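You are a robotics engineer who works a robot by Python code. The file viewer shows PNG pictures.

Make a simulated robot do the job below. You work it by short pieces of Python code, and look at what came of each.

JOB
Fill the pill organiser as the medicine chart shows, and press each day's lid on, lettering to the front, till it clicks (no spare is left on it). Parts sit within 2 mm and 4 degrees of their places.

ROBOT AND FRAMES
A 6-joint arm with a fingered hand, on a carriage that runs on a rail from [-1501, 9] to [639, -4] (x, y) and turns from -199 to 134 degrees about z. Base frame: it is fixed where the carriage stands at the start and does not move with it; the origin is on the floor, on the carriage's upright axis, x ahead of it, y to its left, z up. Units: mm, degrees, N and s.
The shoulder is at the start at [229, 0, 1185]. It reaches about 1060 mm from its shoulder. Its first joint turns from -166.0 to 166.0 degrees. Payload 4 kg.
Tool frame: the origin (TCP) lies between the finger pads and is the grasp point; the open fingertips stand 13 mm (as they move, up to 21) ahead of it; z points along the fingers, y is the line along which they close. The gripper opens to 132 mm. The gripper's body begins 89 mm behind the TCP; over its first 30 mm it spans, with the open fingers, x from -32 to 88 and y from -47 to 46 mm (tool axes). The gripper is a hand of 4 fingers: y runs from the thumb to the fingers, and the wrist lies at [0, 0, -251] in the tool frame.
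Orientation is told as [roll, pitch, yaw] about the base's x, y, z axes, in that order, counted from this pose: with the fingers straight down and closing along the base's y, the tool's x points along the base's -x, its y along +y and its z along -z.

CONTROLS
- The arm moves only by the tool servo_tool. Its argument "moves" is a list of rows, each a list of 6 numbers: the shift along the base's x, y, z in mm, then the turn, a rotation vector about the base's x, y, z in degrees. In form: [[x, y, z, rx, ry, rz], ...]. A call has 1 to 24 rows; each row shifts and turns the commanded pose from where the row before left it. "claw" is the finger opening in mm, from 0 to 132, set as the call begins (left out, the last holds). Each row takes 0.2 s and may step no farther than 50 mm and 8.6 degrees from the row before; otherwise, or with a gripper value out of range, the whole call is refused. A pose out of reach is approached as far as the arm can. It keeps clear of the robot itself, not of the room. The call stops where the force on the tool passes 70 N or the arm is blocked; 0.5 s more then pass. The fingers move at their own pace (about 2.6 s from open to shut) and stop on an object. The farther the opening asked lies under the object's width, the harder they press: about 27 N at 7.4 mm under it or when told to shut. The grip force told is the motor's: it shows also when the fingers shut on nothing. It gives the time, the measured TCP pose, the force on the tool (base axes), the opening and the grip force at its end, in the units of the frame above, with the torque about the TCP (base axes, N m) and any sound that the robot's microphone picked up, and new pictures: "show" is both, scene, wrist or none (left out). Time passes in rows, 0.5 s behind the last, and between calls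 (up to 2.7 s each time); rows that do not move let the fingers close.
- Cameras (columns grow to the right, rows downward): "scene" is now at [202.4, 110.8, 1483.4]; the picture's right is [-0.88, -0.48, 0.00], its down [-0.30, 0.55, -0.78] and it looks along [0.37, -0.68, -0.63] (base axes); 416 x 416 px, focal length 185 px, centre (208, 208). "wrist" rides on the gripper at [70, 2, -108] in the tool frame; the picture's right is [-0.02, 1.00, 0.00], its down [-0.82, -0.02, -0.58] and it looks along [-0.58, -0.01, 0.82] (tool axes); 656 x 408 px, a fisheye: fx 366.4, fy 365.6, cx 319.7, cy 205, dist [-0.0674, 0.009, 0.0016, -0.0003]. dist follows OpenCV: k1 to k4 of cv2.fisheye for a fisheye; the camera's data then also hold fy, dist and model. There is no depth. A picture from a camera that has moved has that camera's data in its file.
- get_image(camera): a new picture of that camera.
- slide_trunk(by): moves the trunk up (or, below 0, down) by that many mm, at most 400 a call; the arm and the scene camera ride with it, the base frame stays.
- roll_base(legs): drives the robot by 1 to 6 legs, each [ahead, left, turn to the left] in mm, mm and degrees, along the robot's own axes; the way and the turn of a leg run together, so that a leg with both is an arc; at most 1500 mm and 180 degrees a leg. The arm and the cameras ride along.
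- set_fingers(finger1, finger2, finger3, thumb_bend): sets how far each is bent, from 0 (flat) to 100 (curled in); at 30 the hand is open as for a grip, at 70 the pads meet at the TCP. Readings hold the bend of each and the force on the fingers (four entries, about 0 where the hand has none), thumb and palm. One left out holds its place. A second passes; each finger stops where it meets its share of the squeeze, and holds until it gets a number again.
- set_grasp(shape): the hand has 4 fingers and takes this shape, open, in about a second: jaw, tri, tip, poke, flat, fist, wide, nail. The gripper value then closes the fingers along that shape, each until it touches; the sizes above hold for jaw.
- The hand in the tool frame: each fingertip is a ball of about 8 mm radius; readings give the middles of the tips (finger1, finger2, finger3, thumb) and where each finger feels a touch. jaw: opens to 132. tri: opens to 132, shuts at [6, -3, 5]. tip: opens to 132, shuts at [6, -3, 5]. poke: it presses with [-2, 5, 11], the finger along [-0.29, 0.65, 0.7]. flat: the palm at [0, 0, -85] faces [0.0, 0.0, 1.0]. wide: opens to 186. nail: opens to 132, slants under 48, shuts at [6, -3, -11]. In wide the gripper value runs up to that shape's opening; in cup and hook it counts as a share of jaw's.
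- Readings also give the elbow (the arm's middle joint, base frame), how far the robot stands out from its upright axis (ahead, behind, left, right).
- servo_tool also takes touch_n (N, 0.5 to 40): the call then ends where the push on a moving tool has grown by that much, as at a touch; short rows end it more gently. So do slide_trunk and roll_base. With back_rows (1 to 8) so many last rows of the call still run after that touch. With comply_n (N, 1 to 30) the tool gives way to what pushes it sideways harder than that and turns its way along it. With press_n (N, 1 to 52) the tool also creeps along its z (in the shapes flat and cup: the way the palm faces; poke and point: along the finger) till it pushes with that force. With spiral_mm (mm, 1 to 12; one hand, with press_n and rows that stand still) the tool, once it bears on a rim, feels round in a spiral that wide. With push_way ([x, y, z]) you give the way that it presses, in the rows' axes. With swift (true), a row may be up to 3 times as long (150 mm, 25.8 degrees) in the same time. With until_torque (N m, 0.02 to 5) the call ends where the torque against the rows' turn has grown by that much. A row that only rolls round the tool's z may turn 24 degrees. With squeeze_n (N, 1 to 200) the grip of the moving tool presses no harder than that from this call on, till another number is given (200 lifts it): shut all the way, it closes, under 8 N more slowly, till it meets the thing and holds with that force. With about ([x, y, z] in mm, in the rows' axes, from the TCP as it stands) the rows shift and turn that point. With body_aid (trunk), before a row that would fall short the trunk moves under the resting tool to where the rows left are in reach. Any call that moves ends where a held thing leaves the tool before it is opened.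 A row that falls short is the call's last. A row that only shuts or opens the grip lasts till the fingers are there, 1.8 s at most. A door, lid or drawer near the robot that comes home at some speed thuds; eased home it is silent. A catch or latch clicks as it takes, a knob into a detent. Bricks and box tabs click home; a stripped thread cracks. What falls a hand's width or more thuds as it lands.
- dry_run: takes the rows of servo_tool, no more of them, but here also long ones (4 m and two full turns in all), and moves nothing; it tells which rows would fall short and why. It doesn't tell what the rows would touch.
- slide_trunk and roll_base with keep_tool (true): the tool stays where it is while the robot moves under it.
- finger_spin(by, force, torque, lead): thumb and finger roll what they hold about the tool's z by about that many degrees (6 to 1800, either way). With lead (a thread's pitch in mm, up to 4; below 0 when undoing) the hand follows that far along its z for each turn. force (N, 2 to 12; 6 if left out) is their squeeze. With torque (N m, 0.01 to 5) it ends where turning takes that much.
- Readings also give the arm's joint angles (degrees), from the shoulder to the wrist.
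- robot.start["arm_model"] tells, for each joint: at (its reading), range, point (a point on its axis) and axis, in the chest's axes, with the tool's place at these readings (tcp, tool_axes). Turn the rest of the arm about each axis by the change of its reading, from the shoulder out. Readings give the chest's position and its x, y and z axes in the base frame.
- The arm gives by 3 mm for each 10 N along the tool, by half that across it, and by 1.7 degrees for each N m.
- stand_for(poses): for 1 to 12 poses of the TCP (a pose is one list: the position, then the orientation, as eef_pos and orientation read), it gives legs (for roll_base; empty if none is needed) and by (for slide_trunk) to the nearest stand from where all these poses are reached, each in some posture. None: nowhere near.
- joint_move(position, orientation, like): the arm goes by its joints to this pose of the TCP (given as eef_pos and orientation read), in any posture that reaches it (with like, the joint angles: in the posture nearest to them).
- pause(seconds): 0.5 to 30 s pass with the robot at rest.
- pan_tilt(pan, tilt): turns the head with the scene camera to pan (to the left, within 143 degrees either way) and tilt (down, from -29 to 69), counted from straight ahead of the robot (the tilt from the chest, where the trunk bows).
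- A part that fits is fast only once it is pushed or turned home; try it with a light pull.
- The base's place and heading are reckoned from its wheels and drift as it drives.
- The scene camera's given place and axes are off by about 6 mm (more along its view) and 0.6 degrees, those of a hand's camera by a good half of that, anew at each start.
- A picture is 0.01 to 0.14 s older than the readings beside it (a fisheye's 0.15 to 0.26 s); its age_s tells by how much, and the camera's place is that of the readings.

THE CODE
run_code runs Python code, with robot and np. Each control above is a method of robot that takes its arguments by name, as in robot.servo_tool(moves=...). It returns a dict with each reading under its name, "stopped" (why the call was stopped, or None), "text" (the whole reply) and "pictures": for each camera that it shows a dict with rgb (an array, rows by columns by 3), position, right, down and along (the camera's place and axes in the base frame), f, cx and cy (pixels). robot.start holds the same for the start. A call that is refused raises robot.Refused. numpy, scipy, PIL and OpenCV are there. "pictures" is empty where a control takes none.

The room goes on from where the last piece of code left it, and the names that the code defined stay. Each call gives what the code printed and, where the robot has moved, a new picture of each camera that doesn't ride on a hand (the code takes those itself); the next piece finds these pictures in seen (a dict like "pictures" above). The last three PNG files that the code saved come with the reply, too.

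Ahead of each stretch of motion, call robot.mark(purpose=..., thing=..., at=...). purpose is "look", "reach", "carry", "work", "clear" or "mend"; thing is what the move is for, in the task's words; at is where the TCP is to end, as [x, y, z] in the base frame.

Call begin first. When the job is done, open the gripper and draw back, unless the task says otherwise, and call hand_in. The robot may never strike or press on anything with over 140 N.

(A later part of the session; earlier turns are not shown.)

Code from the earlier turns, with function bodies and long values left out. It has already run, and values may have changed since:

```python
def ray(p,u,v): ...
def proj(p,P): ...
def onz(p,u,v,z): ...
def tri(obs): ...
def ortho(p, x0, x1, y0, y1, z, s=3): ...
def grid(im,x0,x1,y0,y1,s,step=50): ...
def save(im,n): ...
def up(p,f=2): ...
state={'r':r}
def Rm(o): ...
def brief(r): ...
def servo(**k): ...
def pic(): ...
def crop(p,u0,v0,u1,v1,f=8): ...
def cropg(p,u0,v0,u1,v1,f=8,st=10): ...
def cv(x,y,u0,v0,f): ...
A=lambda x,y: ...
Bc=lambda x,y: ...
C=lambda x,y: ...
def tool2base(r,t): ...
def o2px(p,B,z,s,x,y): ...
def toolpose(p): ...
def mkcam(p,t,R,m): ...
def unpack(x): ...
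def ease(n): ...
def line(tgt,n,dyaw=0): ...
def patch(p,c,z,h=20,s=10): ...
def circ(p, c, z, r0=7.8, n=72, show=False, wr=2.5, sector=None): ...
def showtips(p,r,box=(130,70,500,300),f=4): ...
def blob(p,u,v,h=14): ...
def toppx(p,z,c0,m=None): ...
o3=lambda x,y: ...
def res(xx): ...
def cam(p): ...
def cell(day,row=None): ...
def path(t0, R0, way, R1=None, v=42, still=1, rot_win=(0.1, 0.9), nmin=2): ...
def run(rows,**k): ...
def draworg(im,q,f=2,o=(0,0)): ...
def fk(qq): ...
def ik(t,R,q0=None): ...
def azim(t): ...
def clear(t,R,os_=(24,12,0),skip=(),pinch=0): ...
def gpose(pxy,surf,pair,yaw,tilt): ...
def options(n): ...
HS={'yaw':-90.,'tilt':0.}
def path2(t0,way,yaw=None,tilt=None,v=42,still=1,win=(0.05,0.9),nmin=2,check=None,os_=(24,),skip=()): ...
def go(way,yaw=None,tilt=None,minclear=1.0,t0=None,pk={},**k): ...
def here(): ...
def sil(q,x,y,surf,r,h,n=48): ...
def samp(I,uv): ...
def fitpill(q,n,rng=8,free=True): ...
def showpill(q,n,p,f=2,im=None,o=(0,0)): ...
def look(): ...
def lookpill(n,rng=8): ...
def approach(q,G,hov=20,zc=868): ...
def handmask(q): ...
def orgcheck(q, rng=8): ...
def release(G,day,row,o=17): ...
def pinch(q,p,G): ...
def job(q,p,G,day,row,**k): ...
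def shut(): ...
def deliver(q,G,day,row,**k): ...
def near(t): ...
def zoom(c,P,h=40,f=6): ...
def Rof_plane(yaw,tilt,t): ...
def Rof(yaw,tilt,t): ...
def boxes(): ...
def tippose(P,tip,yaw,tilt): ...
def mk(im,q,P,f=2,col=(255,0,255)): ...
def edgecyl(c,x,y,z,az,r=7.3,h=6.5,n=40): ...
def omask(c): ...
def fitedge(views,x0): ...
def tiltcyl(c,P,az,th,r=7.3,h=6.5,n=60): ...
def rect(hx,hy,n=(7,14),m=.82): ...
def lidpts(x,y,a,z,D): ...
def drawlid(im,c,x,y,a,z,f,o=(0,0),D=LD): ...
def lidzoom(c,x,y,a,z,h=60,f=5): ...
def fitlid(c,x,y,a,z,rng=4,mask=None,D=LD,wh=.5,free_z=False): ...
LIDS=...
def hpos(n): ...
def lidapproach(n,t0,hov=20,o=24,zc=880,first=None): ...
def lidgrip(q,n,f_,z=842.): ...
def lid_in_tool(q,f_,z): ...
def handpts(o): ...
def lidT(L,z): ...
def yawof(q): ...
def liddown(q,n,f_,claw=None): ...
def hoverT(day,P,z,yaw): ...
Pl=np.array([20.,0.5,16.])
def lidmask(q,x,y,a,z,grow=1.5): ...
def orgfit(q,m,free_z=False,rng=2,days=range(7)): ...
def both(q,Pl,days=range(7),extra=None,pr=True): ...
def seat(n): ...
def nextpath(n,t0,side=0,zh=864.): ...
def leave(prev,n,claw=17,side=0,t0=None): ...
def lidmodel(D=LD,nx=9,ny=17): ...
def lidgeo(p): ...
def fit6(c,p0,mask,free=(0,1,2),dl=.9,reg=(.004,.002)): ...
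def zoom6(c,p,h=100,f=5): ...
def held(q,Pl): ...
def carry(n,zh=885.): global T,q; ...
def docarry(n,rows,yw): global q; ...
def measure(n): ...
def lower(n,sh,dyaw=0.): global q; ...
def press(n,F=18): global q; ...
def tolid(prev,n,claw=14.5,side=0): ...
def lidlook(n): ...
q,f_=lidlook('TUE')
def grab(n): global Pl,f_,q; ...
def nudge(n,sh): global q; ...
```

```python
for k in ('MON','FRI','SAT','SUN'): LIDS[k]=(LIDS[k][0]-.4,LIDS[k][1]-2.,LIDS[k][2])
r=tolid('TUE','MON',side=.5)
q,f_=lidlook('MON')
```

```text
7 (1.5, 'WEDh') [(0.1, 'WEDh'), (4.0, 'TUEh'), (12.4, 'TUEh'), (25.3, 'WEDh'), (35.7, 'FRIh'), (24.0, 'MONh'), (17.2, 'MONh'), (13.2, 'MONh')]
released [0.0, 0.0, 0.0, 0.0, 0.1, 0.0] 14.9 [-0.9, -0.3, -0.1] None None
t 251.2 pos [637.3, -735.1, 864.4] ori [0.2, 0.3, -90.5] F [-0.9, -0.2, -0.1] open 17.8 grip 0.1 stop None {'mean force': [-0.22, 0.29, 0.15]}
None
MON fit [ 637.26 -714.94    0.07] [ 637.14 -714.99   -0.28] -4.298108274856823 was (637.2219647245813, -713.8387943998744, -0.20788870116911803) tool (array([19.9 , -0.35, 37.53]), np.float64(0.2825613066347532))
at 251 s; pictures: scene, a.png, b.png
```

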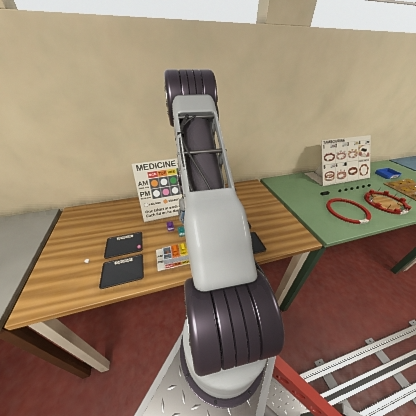

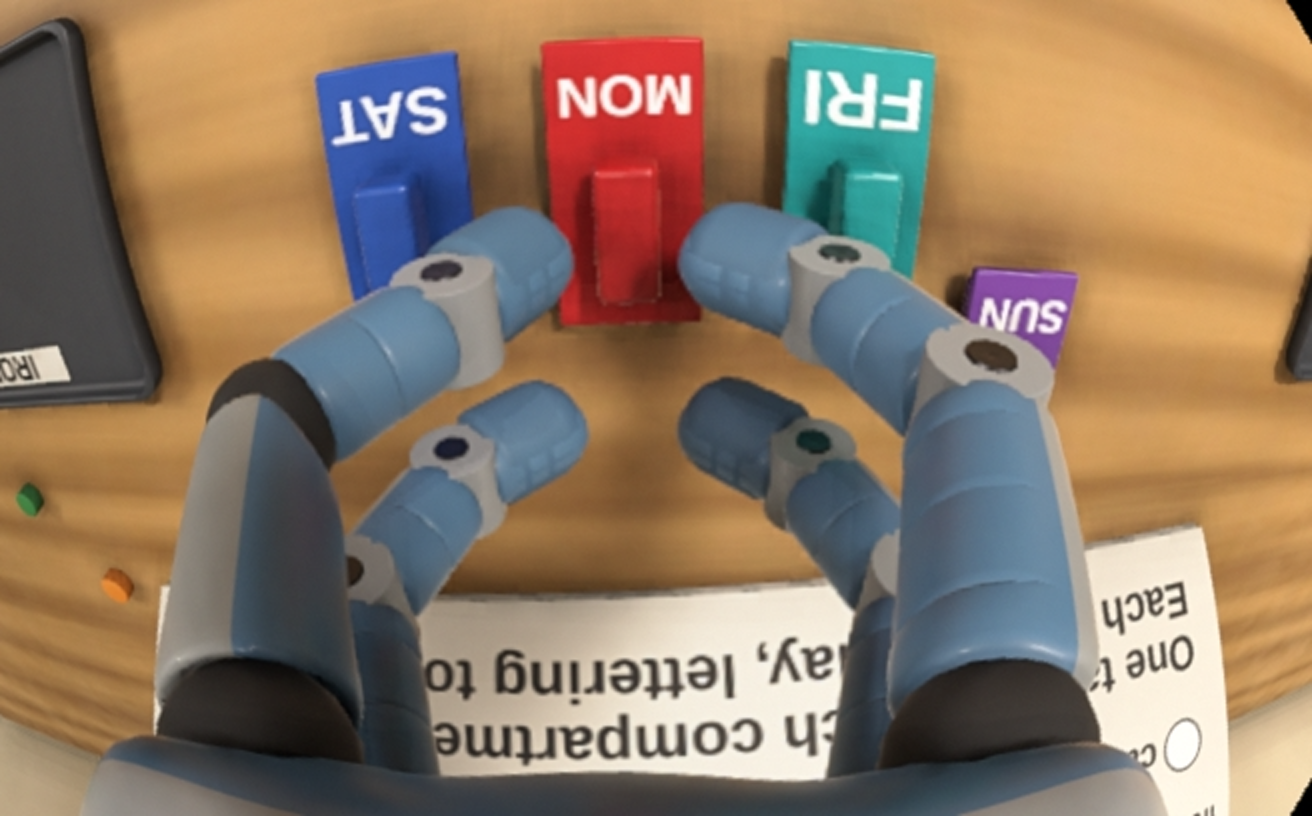

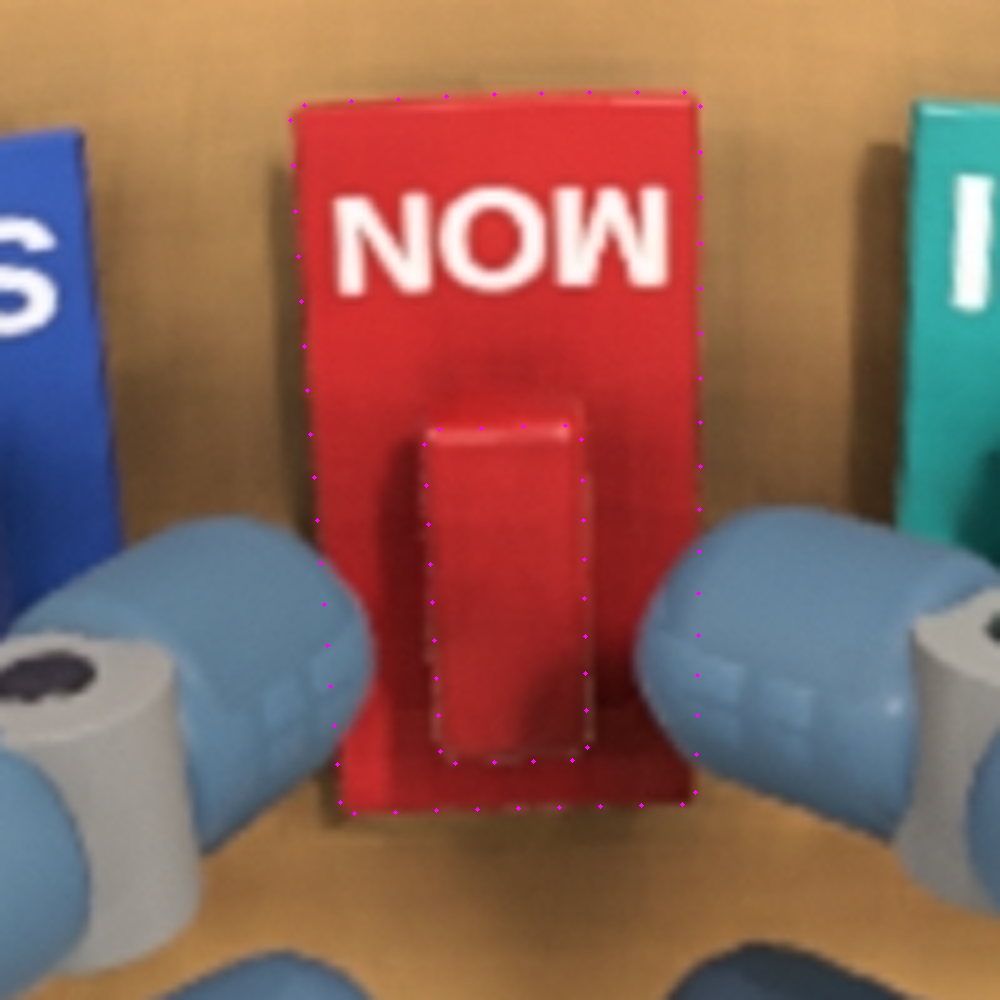

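```python
r=grab('MON')
rows,info,yw,best=carry('MON')
```

```text
clear at grip (11.6, 'FRI')
step [ -0.08   0.27 -16.94] dyaw 0.0
t 252.9 pos [638.0, -734.7, 844.7] ori [0.2, 0.2, -90.5] F [0.6, 0.1, -0.1] open 17.8 grip 0.1 stop None {}
[0.1, 0.0, 0.0, 0.0, 0.1, 0.1] None [[18.0, 16.2, 5.0], [-18.2, 16.8, 5.1], [-17.9, -17.8, 5.4], [18.4, -16.6, 5.1]]
t 254.4 pos [638.1, -734.5, 844.3] ori [0.2, 0.2, -90.5] F [0.1, -0.5, -0.8] open 3.6 grip 11.9 stop None {'mean force': [0.05, -0.05, 0.12]}
[11.1, 0.0, 0.0, 0.0, 11.1, 0.1] [[18.8, 14.1, 4.9], [-18.0, 6.4, 3.7], [-18.2, -5.3, 5.4], [17.6, -10.5, 4.6]] [[18.3, 8.7, 5.2], None, None, [17.9, -4.0, 4.5]]
held [ 639.77 -714.62    1.62  827.      0.      0.  ] -4.613965213704271 [19.81  1.73 17.22] 2.125800903246387
in hand [19.98  1.74 16.  ] 2.2021839362354294 -4.491207317795072
8 hand (8.6, 'TUEh') lid (5.6, 'TUEh') [ 768.27 -598.31  885.  ] -93.11407183593798
[[ 637.8 -734.5  844.2]
 [ 637.8 -734.5  853.6]
 [ 642.8 -729.2  876.6]
 [ 668.7 -702.2  892.2]
 [ 696.1 -673.7  901.7]
 [ 724.2 -644.3  903.9]
 [ 752.4 -614.9  904. ]
 [ 766.9 -599.7  894.2]
 [ 768.3 -598.3  885. ]]
at 254 s; pictures: scene, a.png, b.png
```

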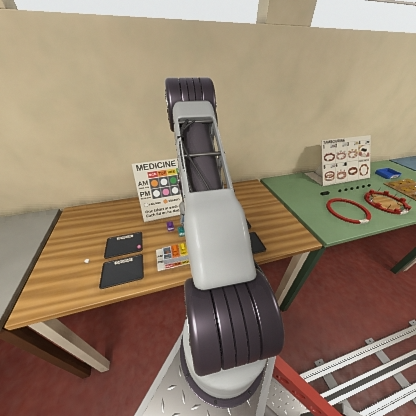

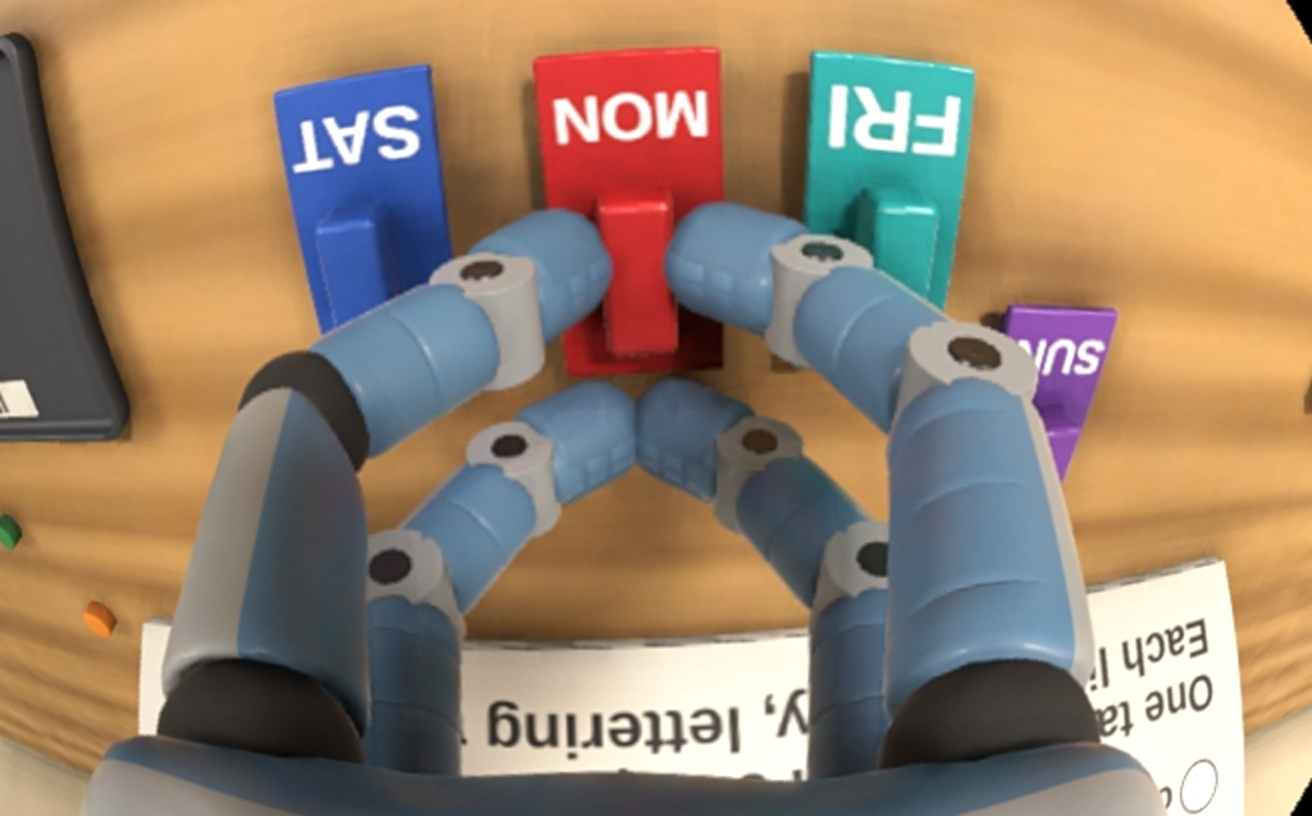

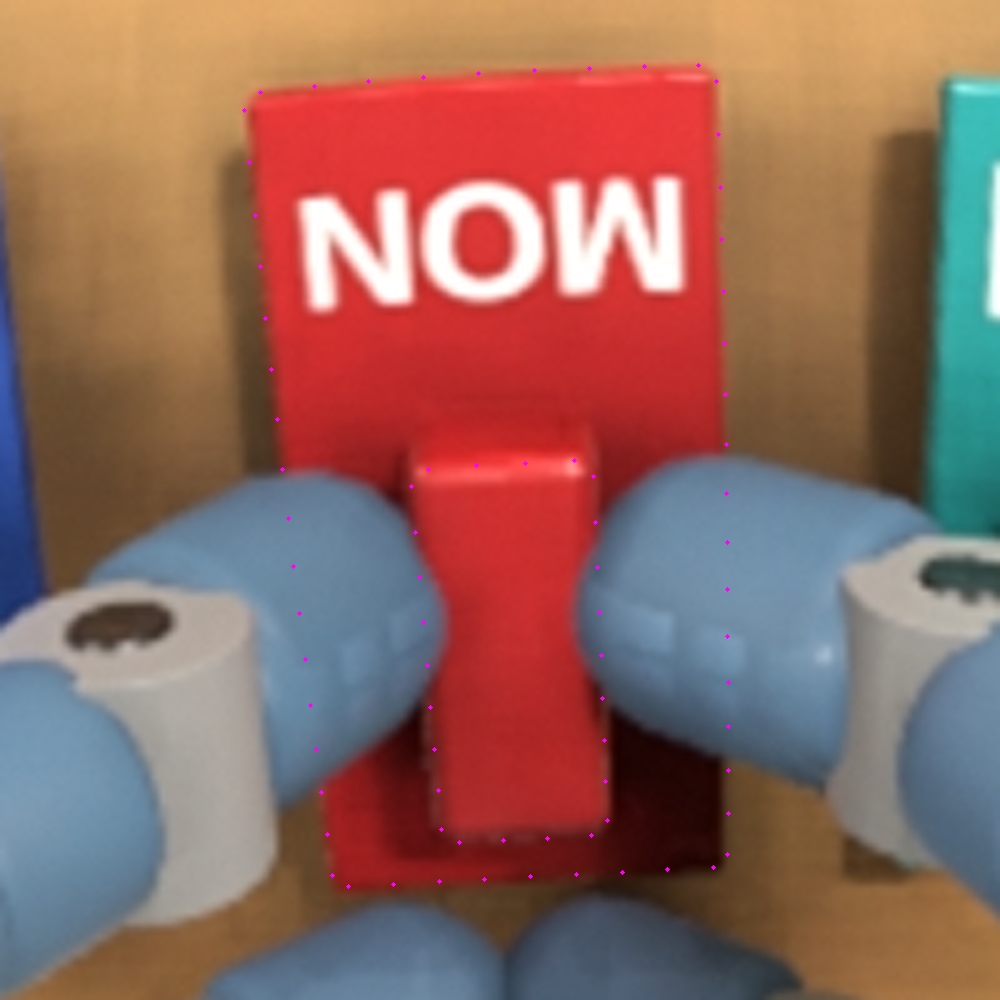

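```python
Pl[2]=16.5
sh=docarry('MON',rows,yw)
```

```text
t 256.9 pos [768.3, -597.5, 884.7] ori [0.1, 0.4, -93.3] F [0.3, -0.5, -0.9] open 3.7 grip 12.2 stop None {'mean force': [-0.05, 0.04, -0.62]}
[11.3, 0.0, 0.0, 0.0, 11.5, 0.0]
lid [ 771.25 -577.45   -1.43  868.52] -5.033811731849397 [19.83  1.87 16.5 ] 1.9082569849163904
org [ 669.14 -577.12   -0.87    0.71] 59.59490203857422 115 -> shift [ 0.43 -0.53] dyaw 0.5632952400780885
 by WED [ 702.68 -577.33   -0.95] -4.98 -> shift [-0.07 -0.78]
 by TUE [ 736.77 -577.82   -1.15] -4.87 -> shift [-0.23 -0.82]
at 257 s; pictures: scene, a.png, b.png
```

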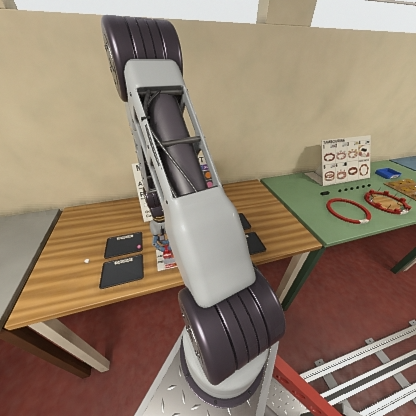

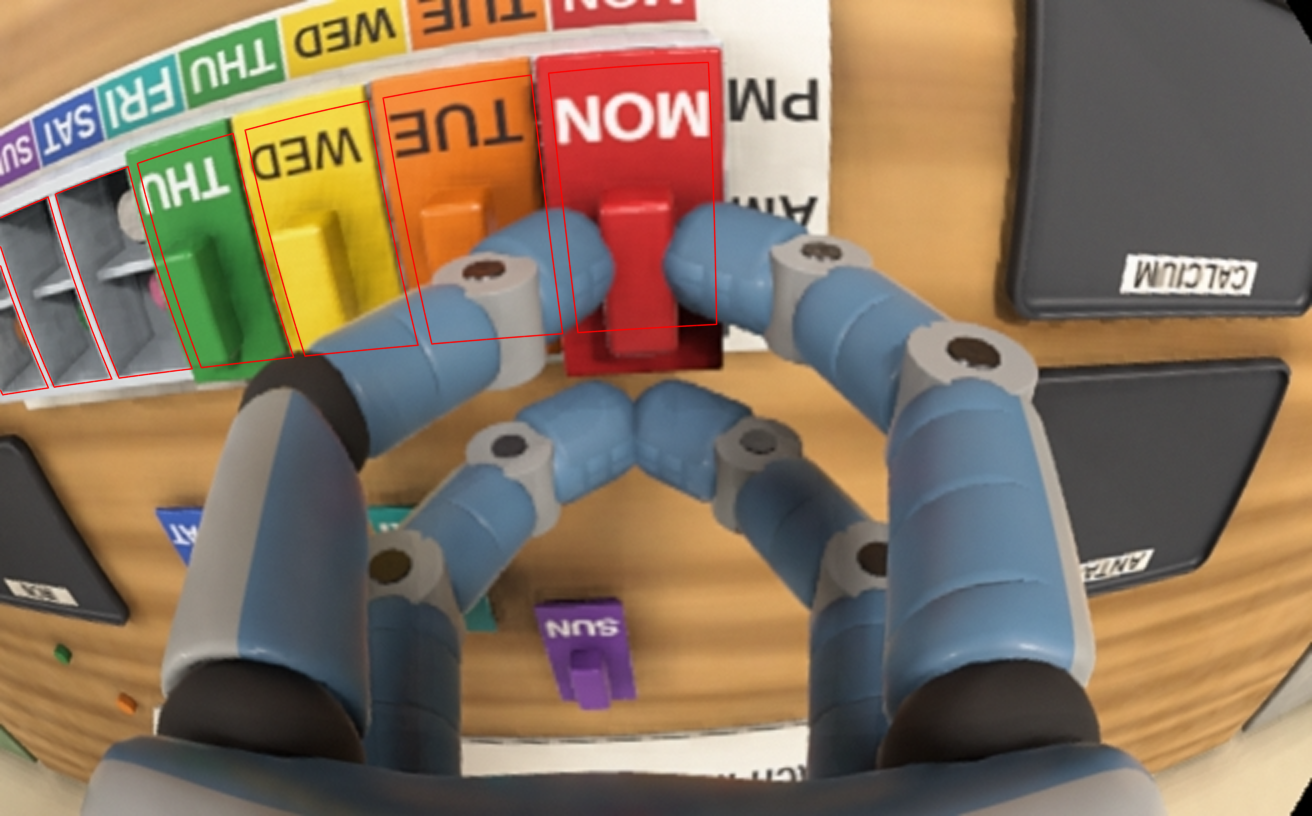

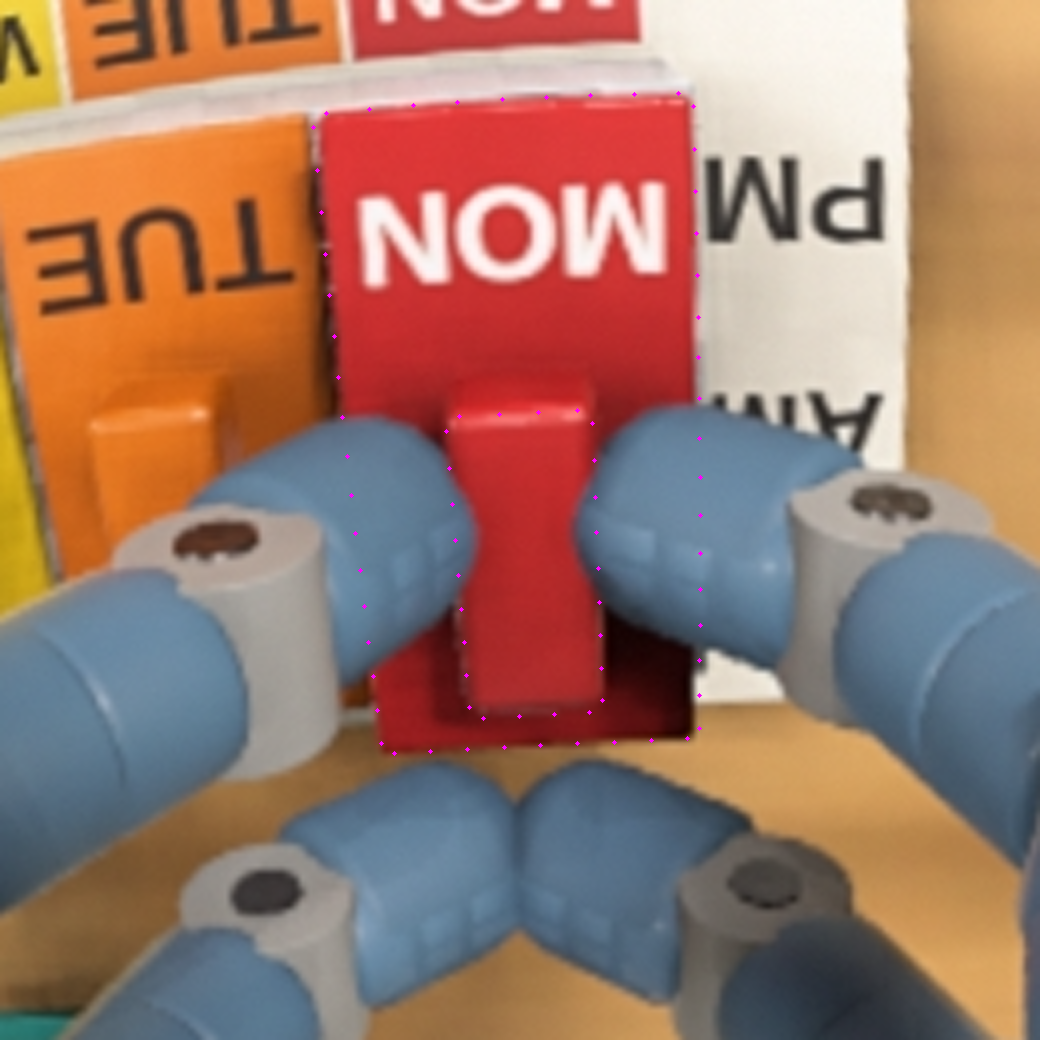

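```python
sh=lower('MON',[0.05,-.55],dyaw=.35)
```

```text
t 258.7 pos [768.1, -598.5, 875.1] ori [0.0, -0.1, -92.7] F [-0.9, -0.2, 2.3] open 3.7 grip 11.8 stop stopped in row 7: the force on the tool changed by as much as was asked; the commanded pose now lies on the row's line, as far along as the tool got {}
[11.7, 0.0, 0.1, 0.1, 12.4, 0.0] [[18.0, 8.0, 4.8], None, None, [19.0, -4.7, 5.3]] [0.05, 0.0, 0.04] None
[ 767.81 -598.32  874.12]
lid [ 770.48 -578.07   -1.31  857.58] -5.475818189792334 [20.39  1.7  16.5 ] 1.4490083481173621
org [ 668.81 -576.75   -0.82   -0.04] 59.51044845581055 87 -> shift [0.87 0.55] dyaw 0.4894413411830014
 by WED [ 702.61 -577.11   -0.88] -4.98 -> shift [0.62 0.06]
 by TUE [ 736.63 -577.53   -0.95] -4.9 -> shift [0.4  0.09]
at 259 s; pictures: scene, a.png, b.png
```

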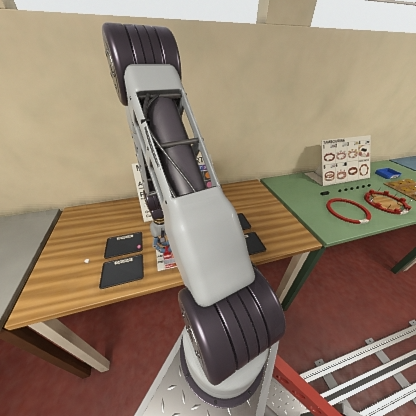

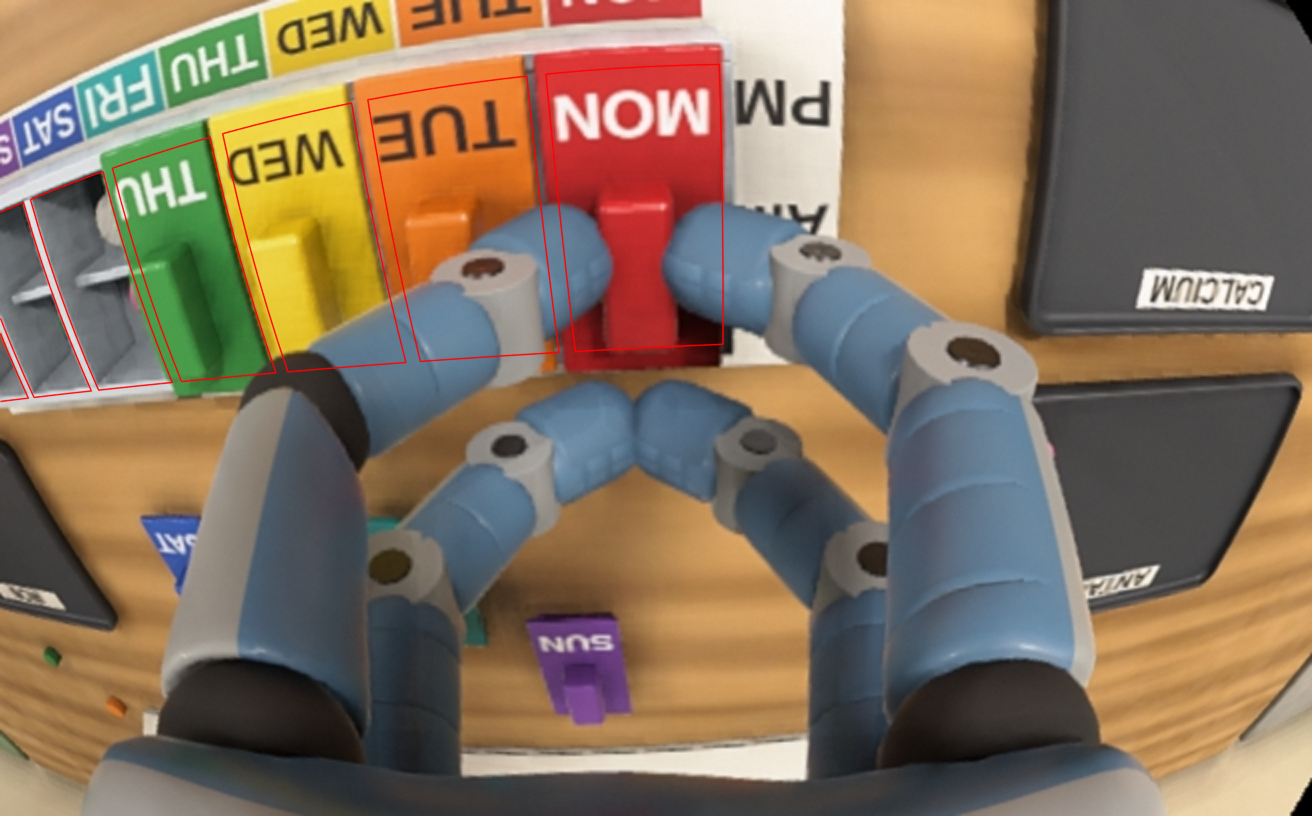

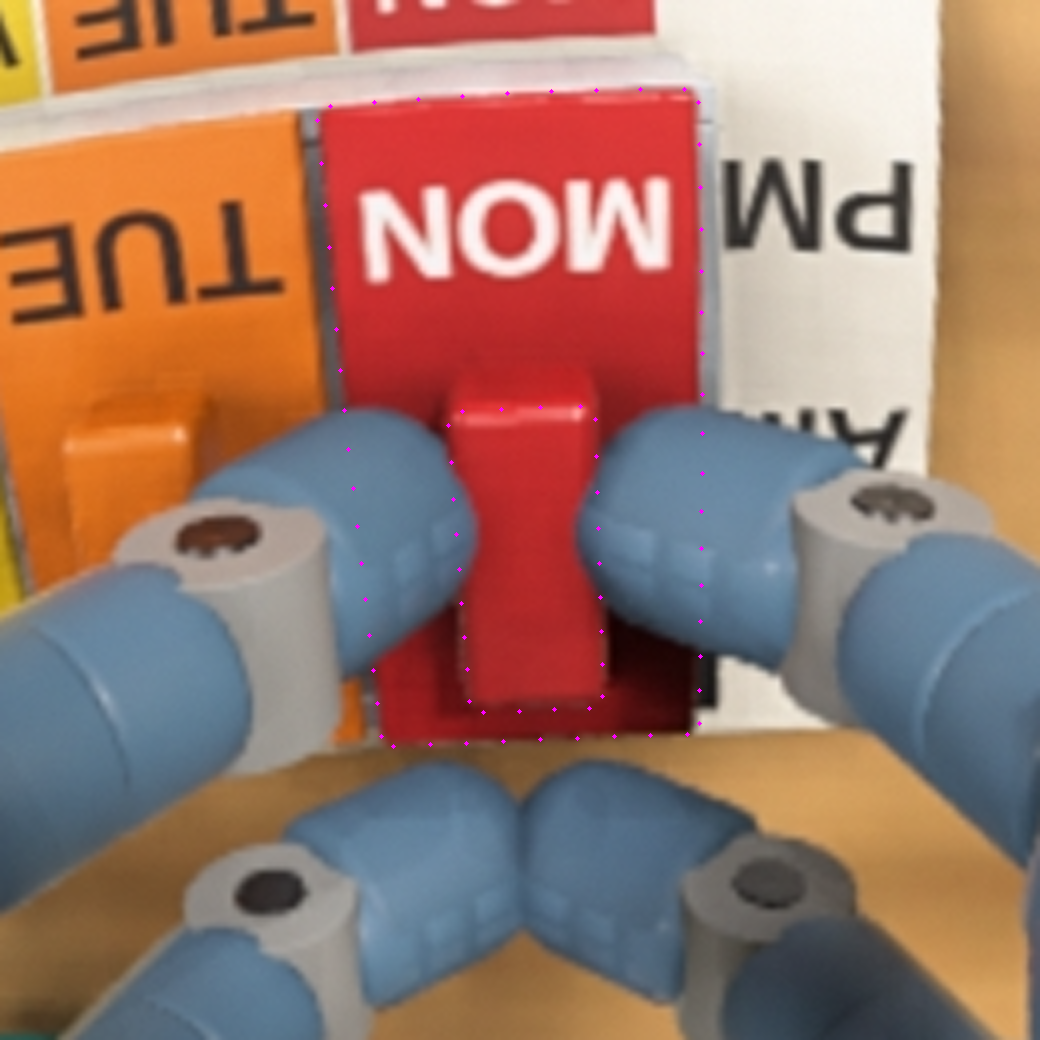

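```python
r=press('MON')
```

```text
t 260.2 pos [768.4, -598.4, 873.4] ori [-0.2, 0.3, -92.7] F [-2.2, 1.0, 16.2] open 4.7 grip 12.2 stop None {'mean force': [-1.62, 0.64, 13.51]}
heard snap [14.1, 0.0, 0.0, 0.1, 22.1, 0.0] [[18.2, 8.1, 4.3], None, None, [17.7, -7.4, 8.4]]
t 261.7 pos [768.6, -599.2, 874.4] ori [0.1, 0.0, -92.7] F [-1.2, 0.8, -0.8] open 4.3 grip 11.8 stop None {'mean force': [-0.61, 0.23, -1.01]}
pull 7.6419999999999995 None [10.9, 0.0, 0.1, 0.1, 11.5, 0.0]
[ 768.12 -598.33  874.37]
lid [ 770.45 -578.18   -1.25  857.83] -5.372633366184378 [20.27  1.36 16.5 ] 1.4355251941660288
org [ 668.13 -577.55   -0.9     0.69] 60.20183181762695 86 -> shift [ 0.22 -0.28] dyaw 0.35304032314271794
 by WED [ 701.99 -577.53   -1.13] -4.95 -> shift [ 0.04 -0.24]
 by TUE [ 736.26 -577.99   -1.12] -4.9 -> shift [ 0.06 -0.26]
at 262 s; pictures: scene, a.png, b.png
```

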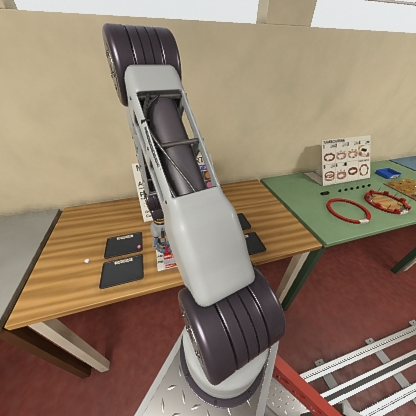

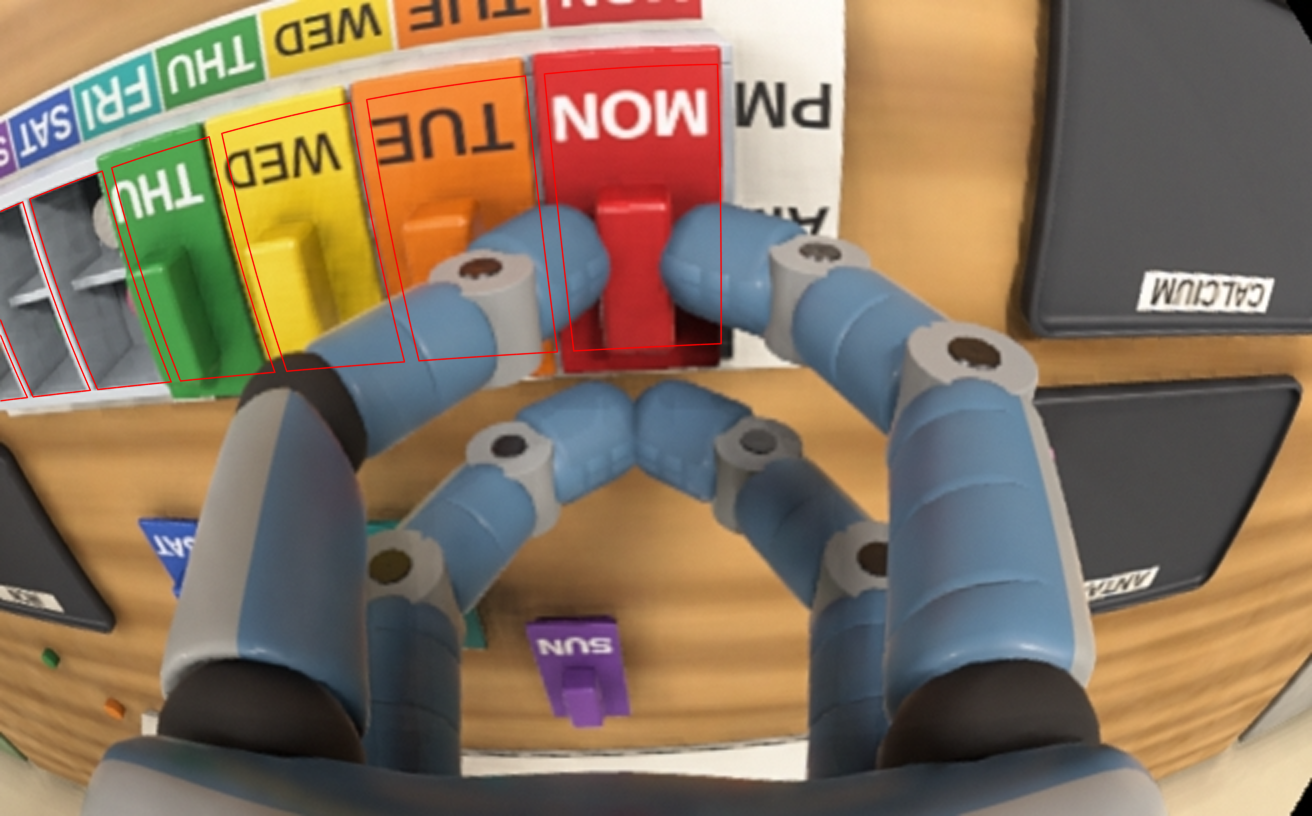

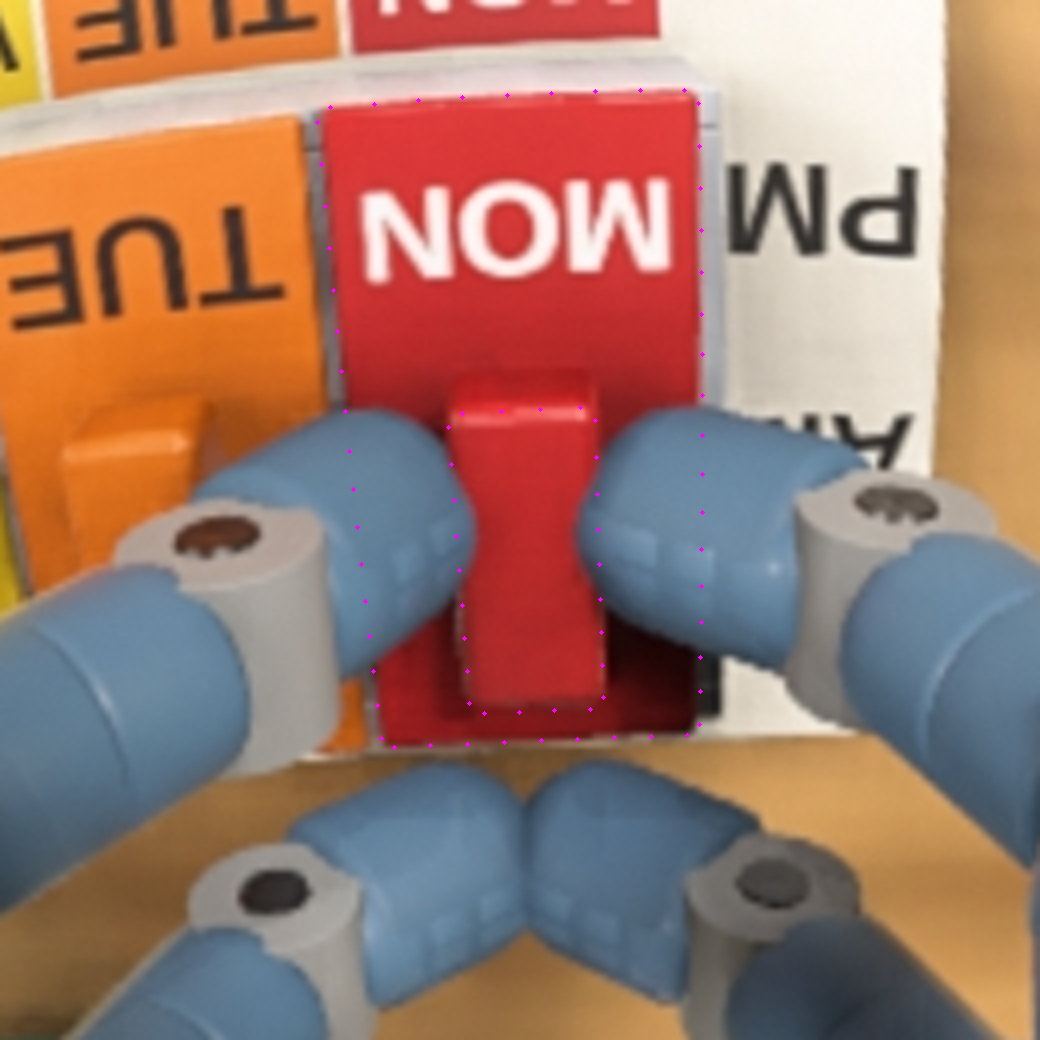

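```python
r=tolid('MON','FRI',side=1.8)
q,f_=lidlook('FRI')
```

```text
7 (1.9, 'TUEh') [(0.3, 'TUEh'), (4.3, 'MONh'), (14.0, 'MONh'), (25.4, 'TUEh'), (38.3, 'FRIh'), (24.4, 'FRIh'), (17.3, 'FRIh'), (13.2, 'FRIh')]
released [0.1, 0.0, 0.0, 0.0, 0.0, 0.1] 16.3 [1.1, -0.7, 0.5] None None
t 265.1 pos [685.9, -735.9, 864.1] ori [0.3, 0.2, -90.6] F [-0.1, 0.0, -0.3] open 20.0 grip 0.0 stop None {'mean force': [0.25, 0.01, 0.13]}
None
FRI fit [ 687.81 -715.64   -0.03] [ 687.8  -715.67   -0.08] -4.386447790747361 was (686.9349384622184, -715.23906940909, -0.26001437187856025) tool (array([20.3 ,  0.78, 37.11]), np.float64(0.5107421677858529))
at 265 s; pictures: scene, a.png, b.png
```

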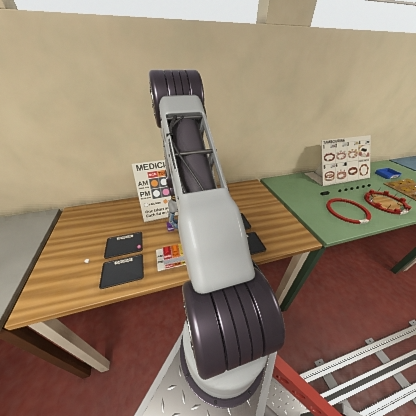

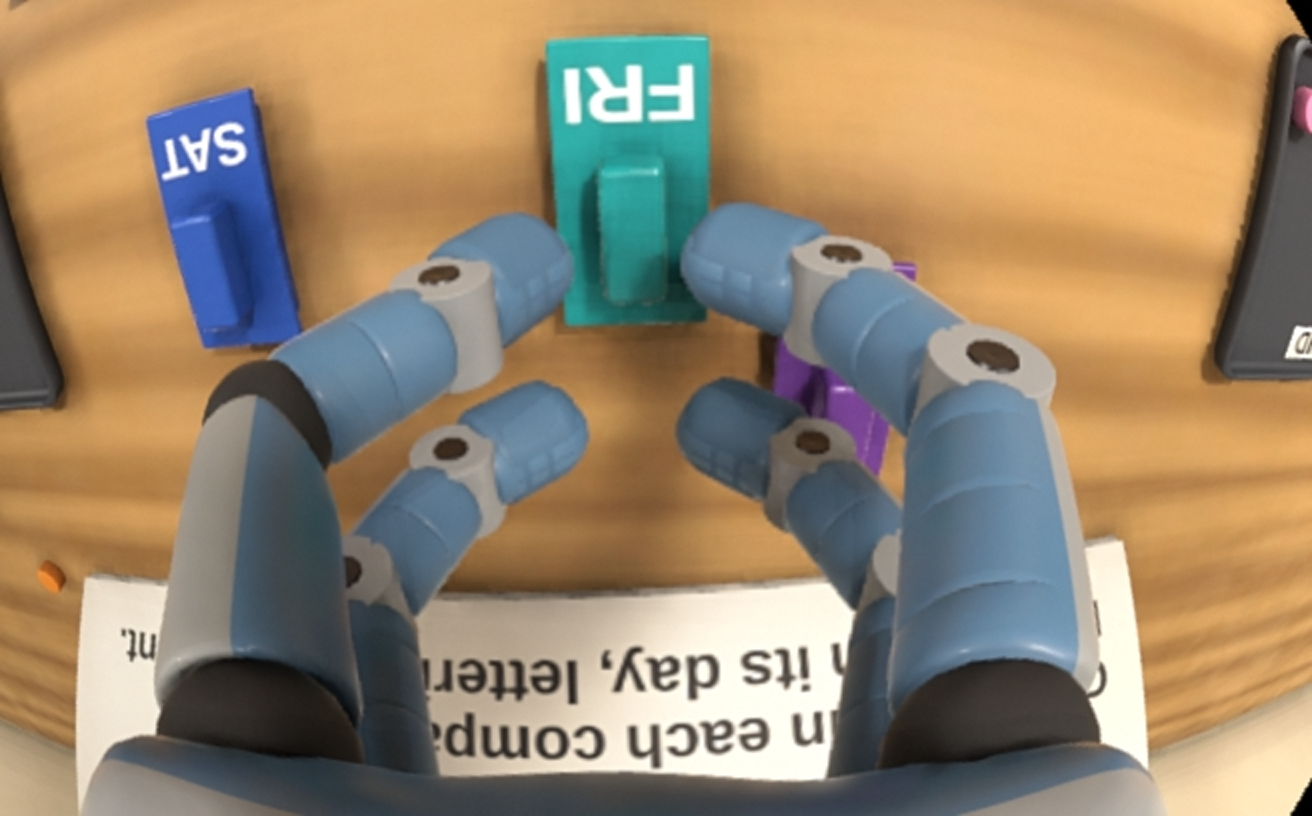

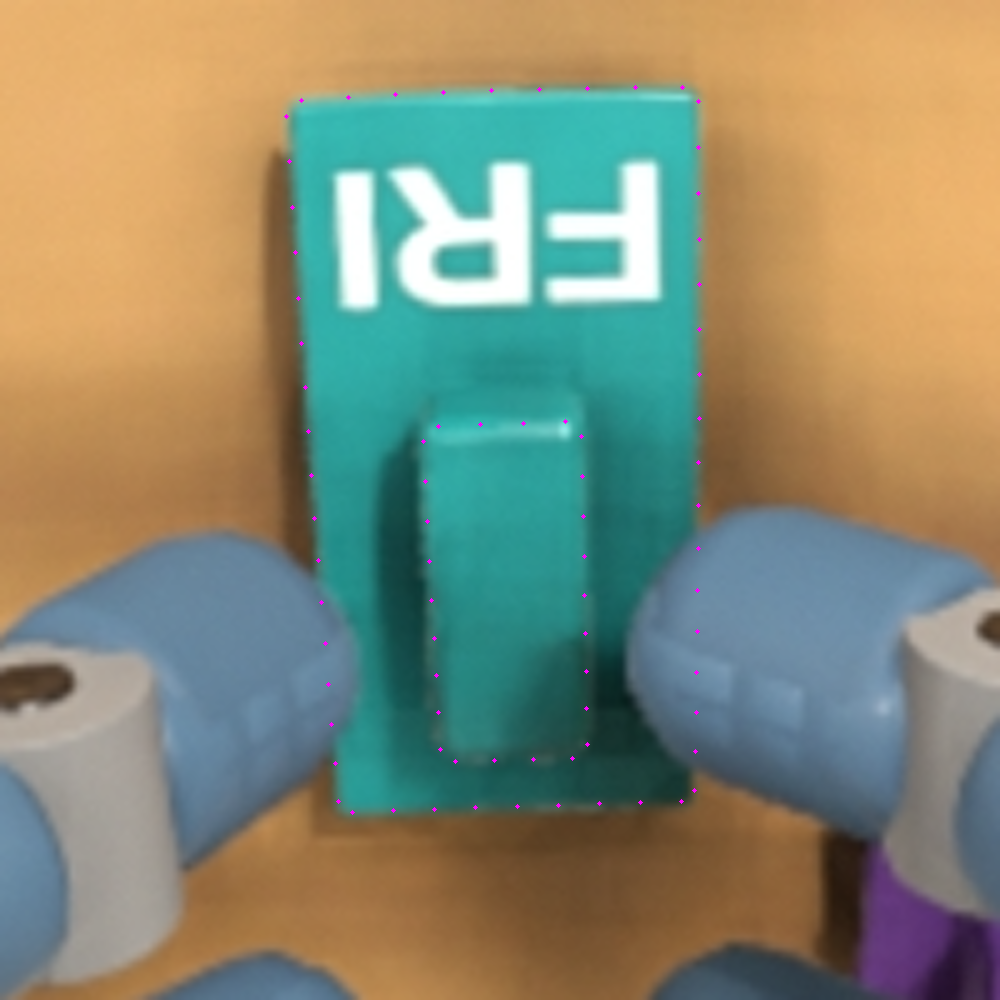

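```python
def liddown(q,n,f_,claw=None):
    LIDS[n]=tuple(float(v) for v in f_[:3]); T=lidT(LIDS[n],847.3); T[:2]+=(q['R']@[1.2,0,0])[:2]; d=T-q['t']
    dy=float(f_[2]-yawof(q)); dy=dy if abs(dy)>.6 else 0.; print('step',d,'dyaw',dy)
    robot.mark(purpose='reach',thing=n+' lid',at=[float(T[0]),float(T[1]),844.])
    pre=[[d[0]*.6,d[1]*.6,d[2]*.2,0,0,dy*.6],[d[0]*.4,d[1]*.4,d[2]*.25,0,0,dy*.4],[0,0,d[2]*.3,0,0,0],[0,0,d[2]*.25,0,0,0]]
    k={} if state['r']['opening']<19 else dict(claw=15.)
    r=servo(moves=[[float(x) for x in a] for a in pre+[[0,0,-1.3,0,0,0]]*4],touch_n=2.5,**k); HS['yaw']+=dy; brief(r); print(r['finger forces'],r.get('touch'),r['fingertips']); return r
r=grab('FRI')
rows,info,yw,best=carry('FRI')
```

```text
clear at grip (10.7, 'SUN')
step [  1.2    0.61 -16.74] dyaw 0.0
t 267.6 pos [688.3, -734.8, 843.3] ori [0.3, 0.2, -90.6] F [0.1, -0.3, 0.9] open 14.4 grip 0.0 stop stopped in row 8: the force on the tool changed by as much as was asked; the commanded pose now lies on the row's line, as far along as the tool got {}
[1.3, 0.0, 0.0, 0.0, 0.0, 0.1] [[16.8, 14.3, 14.1], None, None, None] [[18.4, 14.9, 5.4], [-17.9, 14.8, 4.9], [-18.5, -15.0, 4.5], [18.3, -16.4, 5.5]]
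t 268.7 pos [688.3, -734.8, 843.0] ori [0.3, 0.1, -90.5] F [0.3, -0.7, 0.1] open 7.6 grip 5.8 stop None {'mean force': [-0.18, -0.3, 1.02]}
[3.7, 0.0, 0.0, 0.1, 3.6, 0.0] [[17.4, 11.6, 4.6], [-17.8, 6.3, 5.3], [-18.1, -5.7, 5.2], [18.0, -13.2, 5.1]] [[18.3, 7.4, 6.0], None, None, [18.8, -8.8, 7.5]]
held [ 688.65 -714.     -0.7   827.      0.      0.  ] -4.8776232613076385 [20.54 -0.03 15.52] -0.10778994554296462
in hand [20.6 -0.  16. ] 0.0821197898474354 -4.916153047582225
7 hand (10.6, 'THUh') lid (8.6, 'THUh') [ 633.76 -597.25  885.  ] -90.57996991767818
[[ 688.4 -734.6  842.5]
 [ 688.4 -734.6  852. ]
 [ 685.8 -728.1  875.6]
 [ 672.4 -694.5  894.6]
 [ 657.6 -657.2  903.1]
 [ 642.4 -619.   903.9]
 [ 634.5 -599.1  894.3]
 [ 633.8 -597.2  885. ]]
at 269 s; pictures: scene, a.png, b.png
```

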